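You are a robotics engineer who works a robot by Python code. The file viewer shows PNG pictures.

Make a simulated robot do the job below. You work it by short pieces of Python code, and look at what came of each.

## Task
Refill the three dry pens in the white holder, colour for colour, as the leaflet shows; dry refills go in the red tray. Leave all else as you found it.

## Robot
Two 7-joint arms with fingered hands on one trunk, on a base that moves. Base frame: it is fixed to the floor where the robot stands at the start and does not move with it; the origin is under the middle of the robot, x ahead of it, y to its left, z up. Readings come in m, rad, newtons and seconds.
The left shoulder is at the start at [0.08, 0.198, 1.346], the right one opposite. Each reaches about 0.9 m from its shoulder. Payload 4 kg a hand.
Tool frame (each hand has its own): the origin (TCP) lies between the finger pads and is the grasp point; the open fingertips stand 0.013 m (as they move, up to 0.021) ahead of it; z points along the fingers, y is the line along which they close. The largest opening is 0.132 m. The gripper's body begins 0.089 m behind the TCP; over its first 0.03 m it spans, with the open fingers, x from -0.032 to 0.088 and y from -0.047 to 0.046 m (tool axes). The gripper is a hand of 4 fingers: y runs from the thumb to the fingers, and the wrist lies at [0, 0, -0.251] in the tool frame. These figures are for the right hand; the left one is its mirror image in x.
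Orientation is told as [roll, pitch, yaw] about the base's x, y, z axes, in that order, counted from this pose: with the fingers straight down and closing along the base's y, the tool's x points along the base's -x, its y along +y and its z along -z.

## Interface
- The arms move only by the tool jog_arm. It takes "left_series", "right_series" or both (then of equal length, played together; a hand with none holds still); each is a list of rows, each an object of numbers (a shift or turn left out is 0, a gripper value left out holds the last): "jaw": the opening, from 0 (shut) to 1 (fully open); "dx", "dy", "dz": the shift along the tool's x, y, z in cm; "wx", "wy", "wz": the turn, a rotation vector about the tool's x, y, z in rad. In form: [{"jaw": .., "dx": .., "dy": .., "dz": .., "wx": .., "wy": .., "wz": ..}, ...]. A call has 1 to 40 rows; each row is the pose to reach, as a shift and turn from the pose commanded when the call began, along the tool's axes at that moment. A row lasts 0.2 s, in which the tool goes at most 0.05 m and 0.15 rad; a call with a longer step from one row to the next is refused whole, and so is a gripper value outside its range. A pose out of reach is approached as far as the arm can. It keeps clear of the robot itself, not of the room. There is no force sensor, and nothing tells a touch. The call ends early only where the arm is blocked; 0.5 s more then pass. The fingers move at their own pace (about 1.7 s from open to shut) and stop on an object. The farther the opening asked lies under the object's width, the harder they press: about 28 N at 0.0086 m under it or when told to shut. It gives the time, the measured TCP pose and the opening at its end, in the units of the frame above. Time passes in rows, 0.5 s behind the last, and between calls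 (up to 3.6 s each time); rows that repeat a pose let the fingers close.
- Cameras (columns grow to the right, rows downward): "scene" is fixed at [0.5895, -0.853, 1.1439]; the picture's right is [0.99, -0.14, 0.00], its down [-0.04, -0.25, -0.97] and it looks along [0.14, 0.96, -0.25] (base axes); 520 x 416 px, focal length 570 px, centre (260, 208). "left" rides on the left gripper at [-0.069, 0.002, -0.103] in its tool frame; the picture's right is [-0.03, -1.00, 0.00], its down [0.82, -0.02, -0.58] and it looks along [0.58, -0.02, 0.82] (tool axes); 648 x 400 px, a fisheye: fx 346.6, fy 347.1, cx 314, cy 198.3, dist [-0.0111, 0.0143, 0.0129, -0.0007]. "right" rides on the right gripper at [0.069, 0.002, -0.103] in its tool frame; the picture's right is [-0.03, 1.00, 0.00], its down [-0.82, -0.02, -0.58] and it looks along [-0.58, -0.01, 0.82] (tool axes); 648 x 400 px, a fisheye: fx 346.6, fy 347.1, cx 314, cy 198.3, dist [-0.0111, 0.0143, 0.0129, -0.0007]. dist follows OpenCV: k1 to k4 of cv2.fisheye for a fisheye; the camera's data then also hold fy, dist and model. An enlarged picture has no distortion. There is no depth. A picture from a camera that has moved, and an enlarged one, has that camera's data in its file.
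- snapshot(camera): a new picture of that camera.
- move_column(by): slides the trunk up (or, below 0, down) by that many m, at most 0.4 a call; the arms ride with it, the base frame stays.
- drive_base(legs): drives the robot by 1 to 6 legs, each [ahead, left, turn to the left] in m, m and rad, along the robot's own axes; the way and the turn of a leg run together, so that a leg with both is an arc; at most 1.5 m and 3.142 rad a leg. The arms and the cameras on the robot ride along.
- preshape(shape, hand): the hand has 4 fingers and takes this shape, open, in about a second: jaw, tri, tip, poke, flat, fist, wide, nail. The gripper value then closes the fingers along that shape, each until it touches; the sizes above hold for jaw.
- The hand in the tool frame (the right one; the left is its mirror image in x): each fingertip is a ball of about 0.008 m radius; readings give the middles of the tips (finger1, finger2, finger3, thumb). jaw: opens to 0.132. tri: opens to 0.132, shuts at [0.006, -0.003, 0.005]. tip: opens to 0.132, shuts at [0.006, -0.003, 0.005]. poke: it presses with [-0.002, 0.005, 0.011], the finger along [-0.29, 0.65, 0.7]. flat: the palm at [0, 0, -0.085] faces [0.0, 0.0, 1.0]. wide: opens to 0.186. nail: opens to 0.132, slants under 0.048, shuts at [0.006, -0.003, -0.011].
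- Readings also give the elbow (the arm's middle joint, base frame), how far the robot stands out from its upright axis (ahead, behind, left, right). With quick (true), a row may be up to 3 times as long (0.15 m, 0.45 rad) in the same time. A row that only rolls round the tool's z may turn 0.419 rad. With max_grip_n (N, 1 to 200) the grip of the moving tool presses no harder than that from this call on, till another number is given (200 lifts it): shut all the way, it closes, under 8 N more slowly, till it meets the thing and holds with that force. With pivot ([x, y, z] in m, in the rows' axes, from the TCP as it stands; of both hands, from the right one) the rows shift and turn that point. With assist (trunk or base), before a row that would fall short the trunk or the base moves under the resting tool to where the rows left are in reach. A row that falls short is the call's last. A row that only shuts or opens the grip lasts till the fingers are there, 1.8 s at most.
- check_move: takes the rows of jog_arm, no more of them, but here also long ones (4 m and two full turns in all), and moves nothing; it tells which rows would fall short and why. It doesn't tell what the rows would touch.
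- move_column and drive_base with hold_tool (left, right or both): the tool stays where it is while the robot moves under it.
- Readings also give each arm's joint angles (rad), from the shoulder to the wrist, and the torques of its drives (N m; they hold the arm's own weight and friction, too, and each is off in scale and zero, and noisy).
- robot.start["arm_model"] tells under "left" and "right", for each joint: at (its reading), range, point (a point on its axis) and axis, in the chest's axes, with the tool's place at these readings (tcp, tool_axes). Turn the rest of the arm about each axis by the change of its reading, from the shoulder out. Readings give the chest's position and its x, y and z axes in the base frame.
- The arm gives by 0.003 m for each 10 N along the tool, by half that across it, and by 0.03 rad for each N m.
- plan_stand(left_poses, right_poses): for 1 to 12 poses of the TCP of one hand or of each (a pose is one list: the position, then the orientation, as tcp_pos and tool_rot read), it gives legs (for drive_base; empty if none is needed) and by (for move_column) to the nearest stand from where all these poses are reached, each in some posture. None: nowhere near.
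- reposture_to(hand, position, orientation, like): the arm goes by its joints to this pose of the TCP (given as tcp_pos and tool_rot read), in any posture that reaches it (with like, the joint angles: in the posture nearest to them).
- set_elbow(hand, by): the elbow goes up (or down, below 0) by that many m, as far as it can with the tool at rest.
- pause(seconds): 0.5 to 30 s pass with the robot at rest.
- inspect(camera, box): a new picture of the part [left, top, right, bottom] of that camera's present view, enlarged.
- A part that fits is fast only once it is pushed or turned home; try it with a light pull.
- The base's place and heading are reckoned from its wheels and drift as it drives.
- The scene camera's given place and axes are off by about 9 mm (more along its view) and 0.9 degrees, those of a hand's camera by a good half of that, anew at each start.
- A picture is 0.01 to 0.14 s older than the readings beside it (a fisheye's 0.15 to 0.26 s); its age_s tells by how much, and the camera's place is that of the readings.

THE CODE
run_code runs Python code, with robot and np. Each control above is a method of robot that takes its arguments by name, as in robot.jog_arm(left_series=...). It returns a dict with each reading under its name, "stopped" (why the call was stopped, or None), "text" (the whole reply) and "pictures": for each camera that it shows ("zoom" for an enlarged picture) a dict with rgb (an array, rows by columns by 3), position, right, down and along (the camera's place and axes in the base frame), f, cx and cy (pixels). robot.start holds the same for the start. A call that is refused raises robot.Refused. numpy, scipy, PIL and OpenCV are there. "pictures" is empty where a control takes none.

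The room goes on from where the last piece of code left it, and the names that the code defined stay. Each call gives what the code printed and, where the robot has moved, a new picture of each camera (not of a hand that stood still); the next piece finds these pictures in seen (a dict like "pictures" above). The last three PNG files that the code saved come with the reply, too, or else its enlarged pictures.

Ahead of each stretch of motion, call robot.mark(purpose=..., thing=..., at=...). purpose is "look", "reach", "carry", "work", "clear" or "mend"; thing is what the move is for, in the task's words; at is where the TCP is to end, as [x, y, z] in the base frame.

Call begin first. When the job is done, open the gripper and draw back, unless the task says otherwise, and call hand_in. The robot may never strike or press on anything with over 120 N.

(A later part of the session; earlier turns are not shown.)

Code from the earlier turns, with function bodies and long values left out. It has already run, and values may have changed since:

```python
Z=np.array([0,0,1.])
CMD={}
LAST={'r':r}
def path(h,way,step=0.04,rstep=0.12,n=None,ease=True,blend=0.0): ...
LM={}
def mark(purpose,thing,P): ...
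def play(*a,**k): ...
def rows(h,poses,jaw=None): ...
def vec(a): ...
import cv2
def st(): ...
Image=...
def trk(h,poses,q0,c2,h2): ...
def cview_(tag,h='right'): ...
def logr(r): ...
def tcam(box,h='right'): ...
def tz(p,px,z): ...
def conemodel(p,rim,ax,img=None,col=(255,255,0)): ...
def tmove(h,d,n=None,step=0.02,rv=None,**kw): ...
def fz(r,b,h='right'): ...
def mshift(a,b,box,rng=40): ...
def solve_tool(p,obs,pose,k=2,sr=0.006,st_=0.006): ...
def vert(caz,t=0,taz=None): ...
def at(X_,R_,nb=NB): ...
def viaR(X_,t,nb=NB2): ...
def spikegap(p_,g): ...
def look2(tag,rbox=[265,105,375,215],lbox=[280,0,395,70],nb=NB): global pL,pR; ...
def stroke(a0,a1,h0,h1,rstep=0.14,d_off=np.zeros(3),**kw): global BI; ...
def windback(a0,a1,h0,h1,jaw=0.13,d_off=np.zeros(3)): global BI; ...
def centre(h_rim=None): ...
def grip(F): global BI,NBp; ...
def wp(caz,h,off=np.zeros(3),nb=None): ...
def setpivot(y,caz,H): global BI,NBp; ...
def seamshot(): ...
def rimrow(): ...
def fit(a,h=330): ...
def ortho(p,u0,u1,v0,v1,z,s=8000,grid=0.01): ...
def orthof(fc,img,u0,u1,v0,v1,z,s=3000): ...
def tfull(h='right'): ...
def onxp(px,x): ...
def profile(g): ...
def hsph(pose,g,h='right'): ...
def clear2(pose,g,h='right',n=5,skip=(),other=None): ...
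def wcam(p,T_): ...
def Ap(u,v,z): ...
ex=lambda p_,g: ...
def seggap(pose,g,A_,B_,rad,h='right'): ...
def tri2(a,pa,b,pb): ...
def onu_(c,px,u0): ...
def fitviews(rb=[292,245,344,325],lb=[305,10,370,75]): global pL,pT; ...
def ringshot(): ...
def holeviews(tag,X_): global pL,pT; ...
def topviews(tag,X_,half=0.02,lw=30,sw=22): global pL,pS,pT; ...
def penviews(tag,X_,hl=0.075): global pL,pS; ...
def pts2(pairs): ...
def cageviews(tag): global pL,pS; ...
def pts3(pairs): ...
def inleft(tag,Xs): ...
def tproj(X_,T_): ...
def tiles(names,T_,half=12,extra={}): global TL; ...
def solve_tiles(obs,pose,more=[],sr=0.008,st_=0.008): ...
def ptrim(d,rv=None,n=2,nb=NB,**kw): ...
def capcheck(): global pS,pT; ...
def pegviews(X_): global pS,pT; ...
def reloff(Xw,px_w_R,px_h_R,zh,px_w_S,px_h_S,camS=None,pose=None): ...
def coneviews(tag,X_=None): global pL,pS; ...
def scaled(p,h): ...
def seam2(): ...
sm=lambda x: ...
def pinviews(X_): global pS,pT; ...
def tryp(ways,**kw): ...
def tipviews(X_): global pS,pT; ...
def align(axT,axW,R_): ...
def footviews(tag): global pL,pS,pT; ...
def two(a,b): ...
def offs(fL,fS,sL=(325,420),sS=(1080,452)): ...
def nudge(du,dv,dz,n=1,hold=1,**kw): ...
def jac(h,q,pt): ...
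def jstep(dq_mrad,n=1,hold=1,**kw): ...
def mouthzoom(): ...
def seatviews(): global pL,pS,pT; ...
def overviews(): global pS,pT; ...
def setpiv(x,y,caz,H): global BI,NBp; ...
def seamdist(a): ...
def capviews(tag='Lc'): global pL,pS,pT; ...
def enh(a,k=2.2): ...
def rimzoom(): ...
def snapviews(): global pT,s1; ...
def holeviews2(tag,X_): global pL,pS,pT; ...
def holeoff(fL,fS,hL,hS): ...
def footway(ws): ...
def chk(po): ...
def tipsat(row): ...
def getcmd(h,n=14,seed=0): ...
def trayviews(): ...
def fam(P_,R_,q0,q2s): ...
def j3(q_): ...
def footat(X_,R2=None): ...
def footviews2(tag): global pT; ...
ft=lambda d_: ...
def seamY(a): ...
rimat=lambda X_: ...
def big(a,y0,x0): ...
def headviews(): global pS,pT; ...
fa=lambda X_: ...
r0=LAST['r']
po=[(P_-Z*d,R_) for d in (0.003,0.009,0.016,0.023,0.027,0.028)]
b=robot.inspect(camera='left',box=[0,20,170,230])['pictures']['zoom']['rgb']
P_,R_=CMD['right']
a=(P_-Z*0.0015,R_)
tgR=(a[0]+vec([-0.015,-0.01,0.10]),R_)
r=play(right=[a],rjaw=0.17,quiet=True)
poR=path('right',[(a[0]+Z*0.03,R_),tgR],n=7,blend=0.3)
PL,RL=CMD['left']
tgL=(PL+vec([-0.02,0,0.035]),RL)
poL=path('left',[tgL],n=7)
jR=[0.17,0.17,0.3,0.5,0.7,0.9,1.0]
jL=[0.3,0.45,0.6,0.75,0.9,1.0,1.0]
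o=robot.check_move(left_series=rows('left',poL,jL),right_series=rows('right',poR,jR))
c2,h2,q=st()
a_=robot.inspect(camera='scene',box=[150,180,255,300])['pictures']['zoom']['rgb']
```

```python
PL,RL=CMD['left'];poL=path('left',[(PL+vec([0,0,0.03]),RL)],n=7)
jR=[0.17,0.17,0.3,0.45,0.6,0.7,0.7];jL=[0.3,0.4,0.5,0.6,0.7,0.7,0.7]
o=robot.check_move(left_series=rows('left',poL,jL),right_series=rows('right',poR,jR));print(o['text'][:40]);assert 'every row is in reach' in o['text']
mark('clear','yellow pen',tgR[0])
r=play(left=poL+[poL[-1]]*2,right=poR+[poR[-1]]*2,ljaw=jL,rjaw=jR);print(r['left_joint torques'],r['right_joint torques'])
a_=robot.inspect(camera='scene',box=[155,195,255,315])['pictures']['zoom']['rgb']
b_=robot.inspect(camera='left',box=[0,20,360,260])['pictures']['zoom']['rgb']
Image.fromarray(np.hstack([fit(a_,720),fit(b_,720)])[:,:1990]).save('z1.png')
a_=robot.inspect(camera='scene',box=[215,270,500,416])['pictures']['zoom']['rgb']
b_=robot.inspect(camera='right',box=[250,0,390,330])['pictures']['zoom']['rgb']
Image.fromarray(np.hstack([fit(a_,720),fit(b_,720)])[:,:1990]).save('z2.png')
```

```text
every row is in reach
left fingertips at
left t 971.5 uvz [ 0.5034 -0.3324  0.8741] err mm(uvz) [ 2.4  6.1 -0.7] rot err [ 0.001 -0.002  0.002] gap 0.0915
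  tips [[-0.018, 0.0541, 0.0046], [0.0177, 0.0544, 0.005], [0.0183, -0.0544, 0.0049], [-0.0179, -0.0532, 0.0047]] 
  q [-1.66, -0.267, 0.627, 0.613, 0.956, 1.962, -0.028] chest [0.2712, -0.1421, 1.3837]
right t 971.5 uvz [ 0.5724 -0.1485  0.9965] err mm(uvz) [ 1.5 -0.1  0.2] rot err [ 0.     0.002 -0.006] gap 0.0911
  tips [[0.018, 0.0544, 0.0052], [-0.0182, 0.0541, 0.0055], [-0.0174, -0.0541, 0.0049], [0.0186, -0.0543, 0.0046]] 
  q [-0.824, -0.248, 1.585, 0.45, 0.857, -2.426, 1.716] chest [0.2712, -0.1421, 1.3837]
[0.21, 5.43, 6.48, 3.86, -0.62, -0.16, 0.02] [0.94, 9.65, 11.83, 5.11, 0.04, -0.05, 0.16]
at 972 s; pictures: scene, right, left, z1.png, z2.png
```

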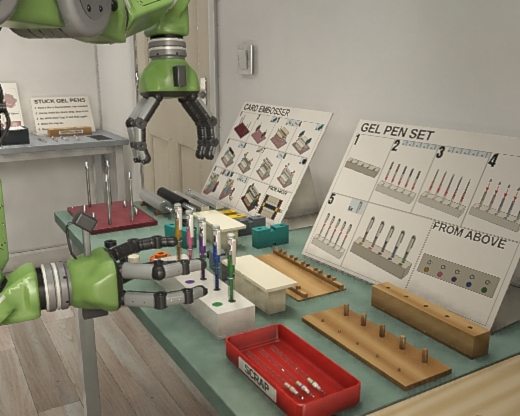

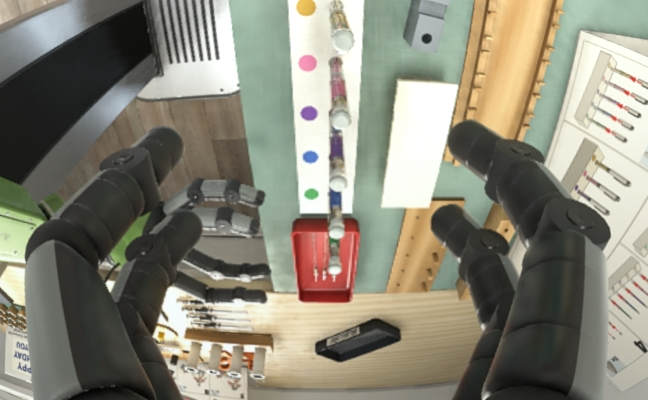

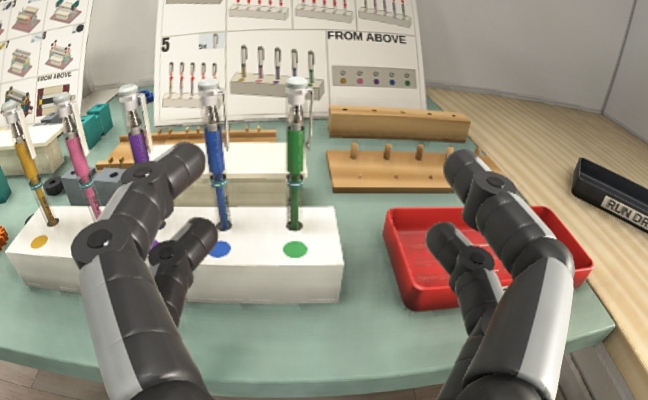

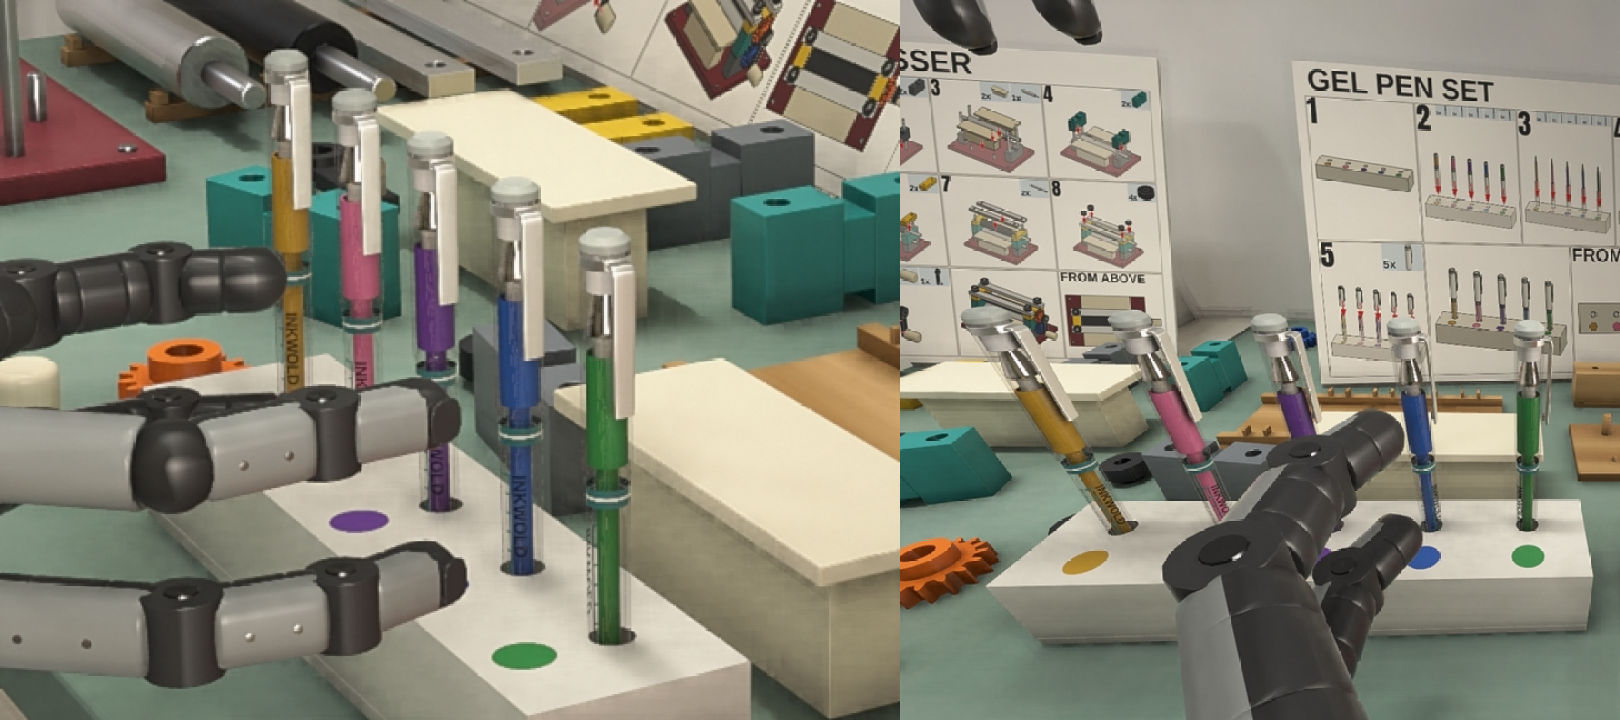

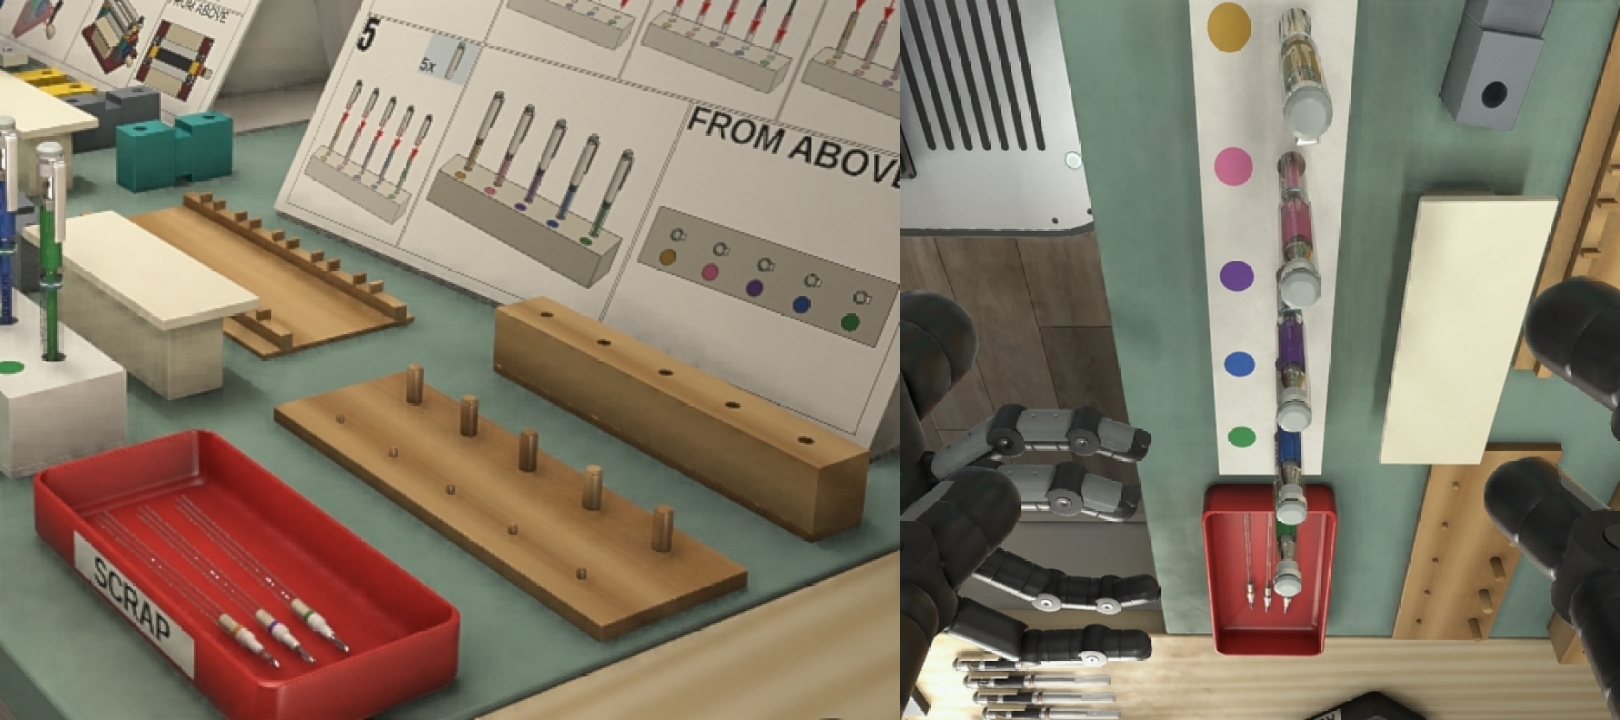

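```python
A=robot.start['pictures']['scene']['rgb'];B=robot.snapshot(camera='scene')['pictures']['scene']['rgb']
Image.fromarray(np.hstack([cv2.resize(A[130:],None,fx=1.85,fy=1.85,interpolation=cv2.INTER_CUBIC),cv2.resize(B[130:],None,fx=1.85,fy=1.85,interpolation=cv2.INTER_CUBIC)])).save('z1.png')
g=lambda a:(lambda x:x/x.mean())(cv2.GaussianBlur(a.astype(float),(0,0),0.8))
D=np.clip(np.abs(g(A)-g(B)).max(2)*400,0,255).astype(np.uint8);Image.fromarray(cv2.resize(D,None,fx=2,fy=2)).save('z2.png')
```

```text
at 972 s; pictures: z1.png, z2.png
```

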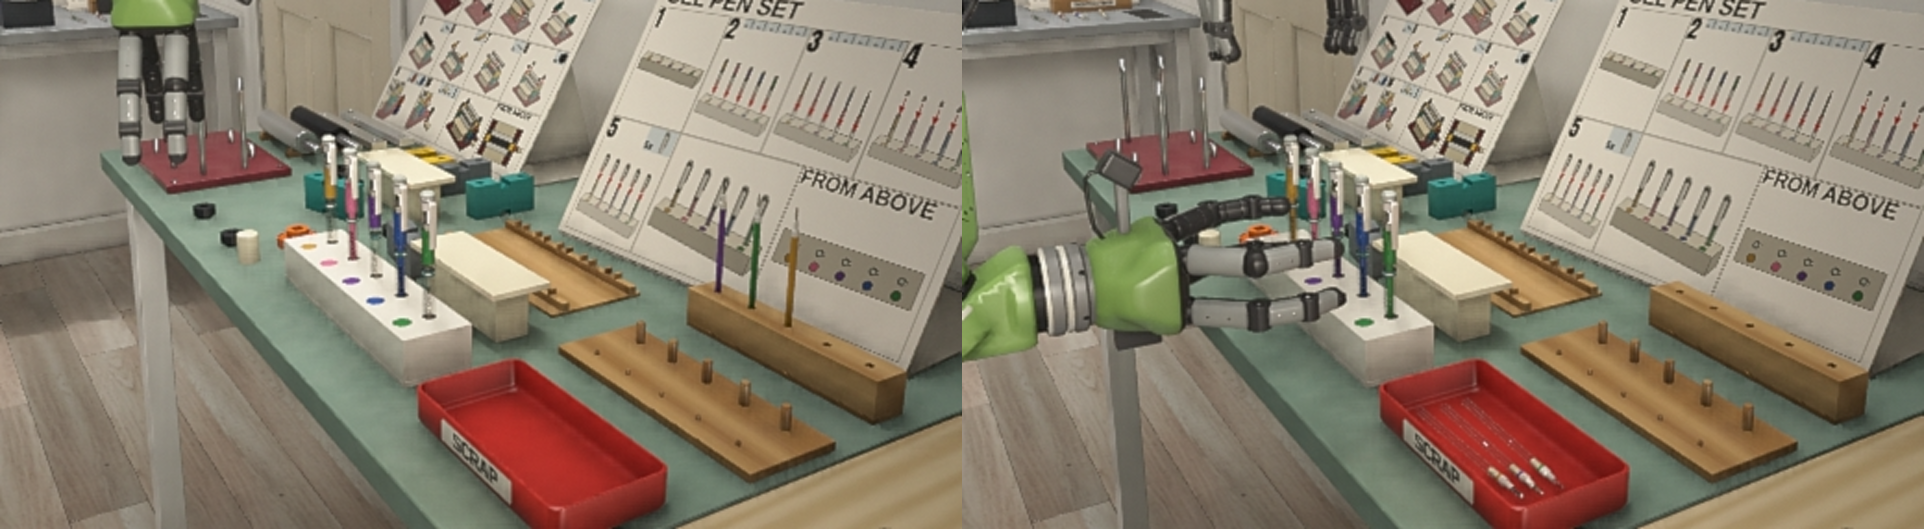

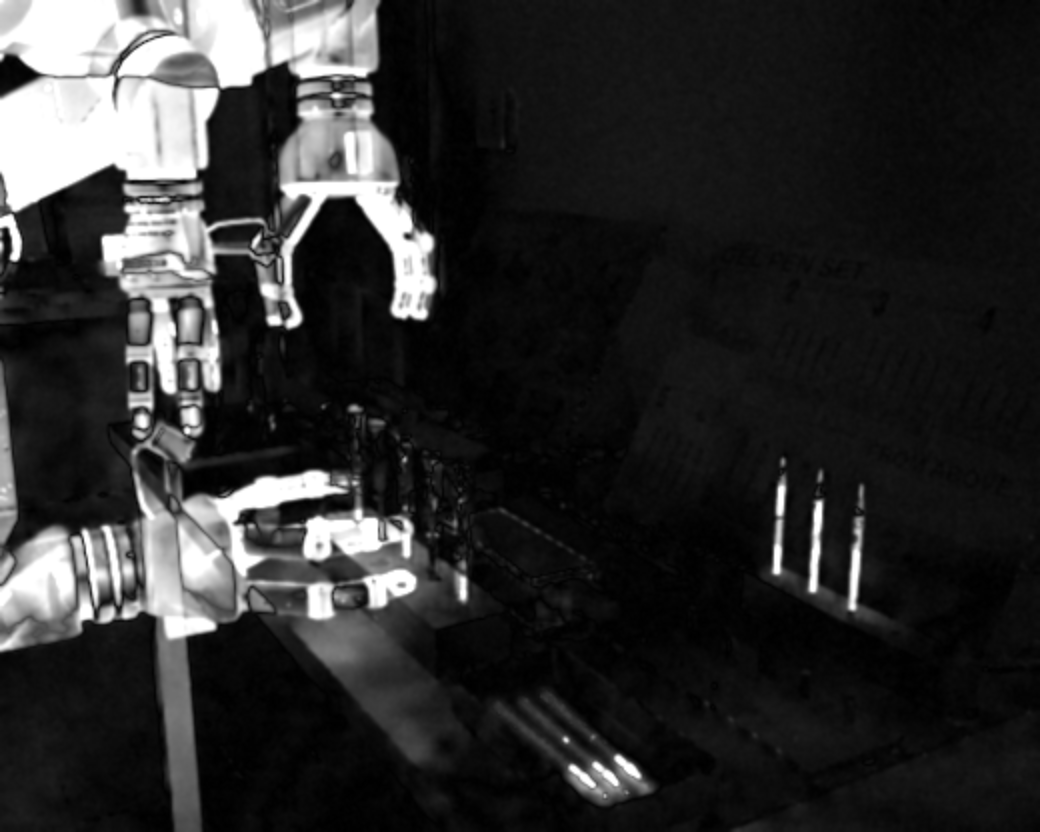

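Request:
hand_in()

```text
Handed in.
```

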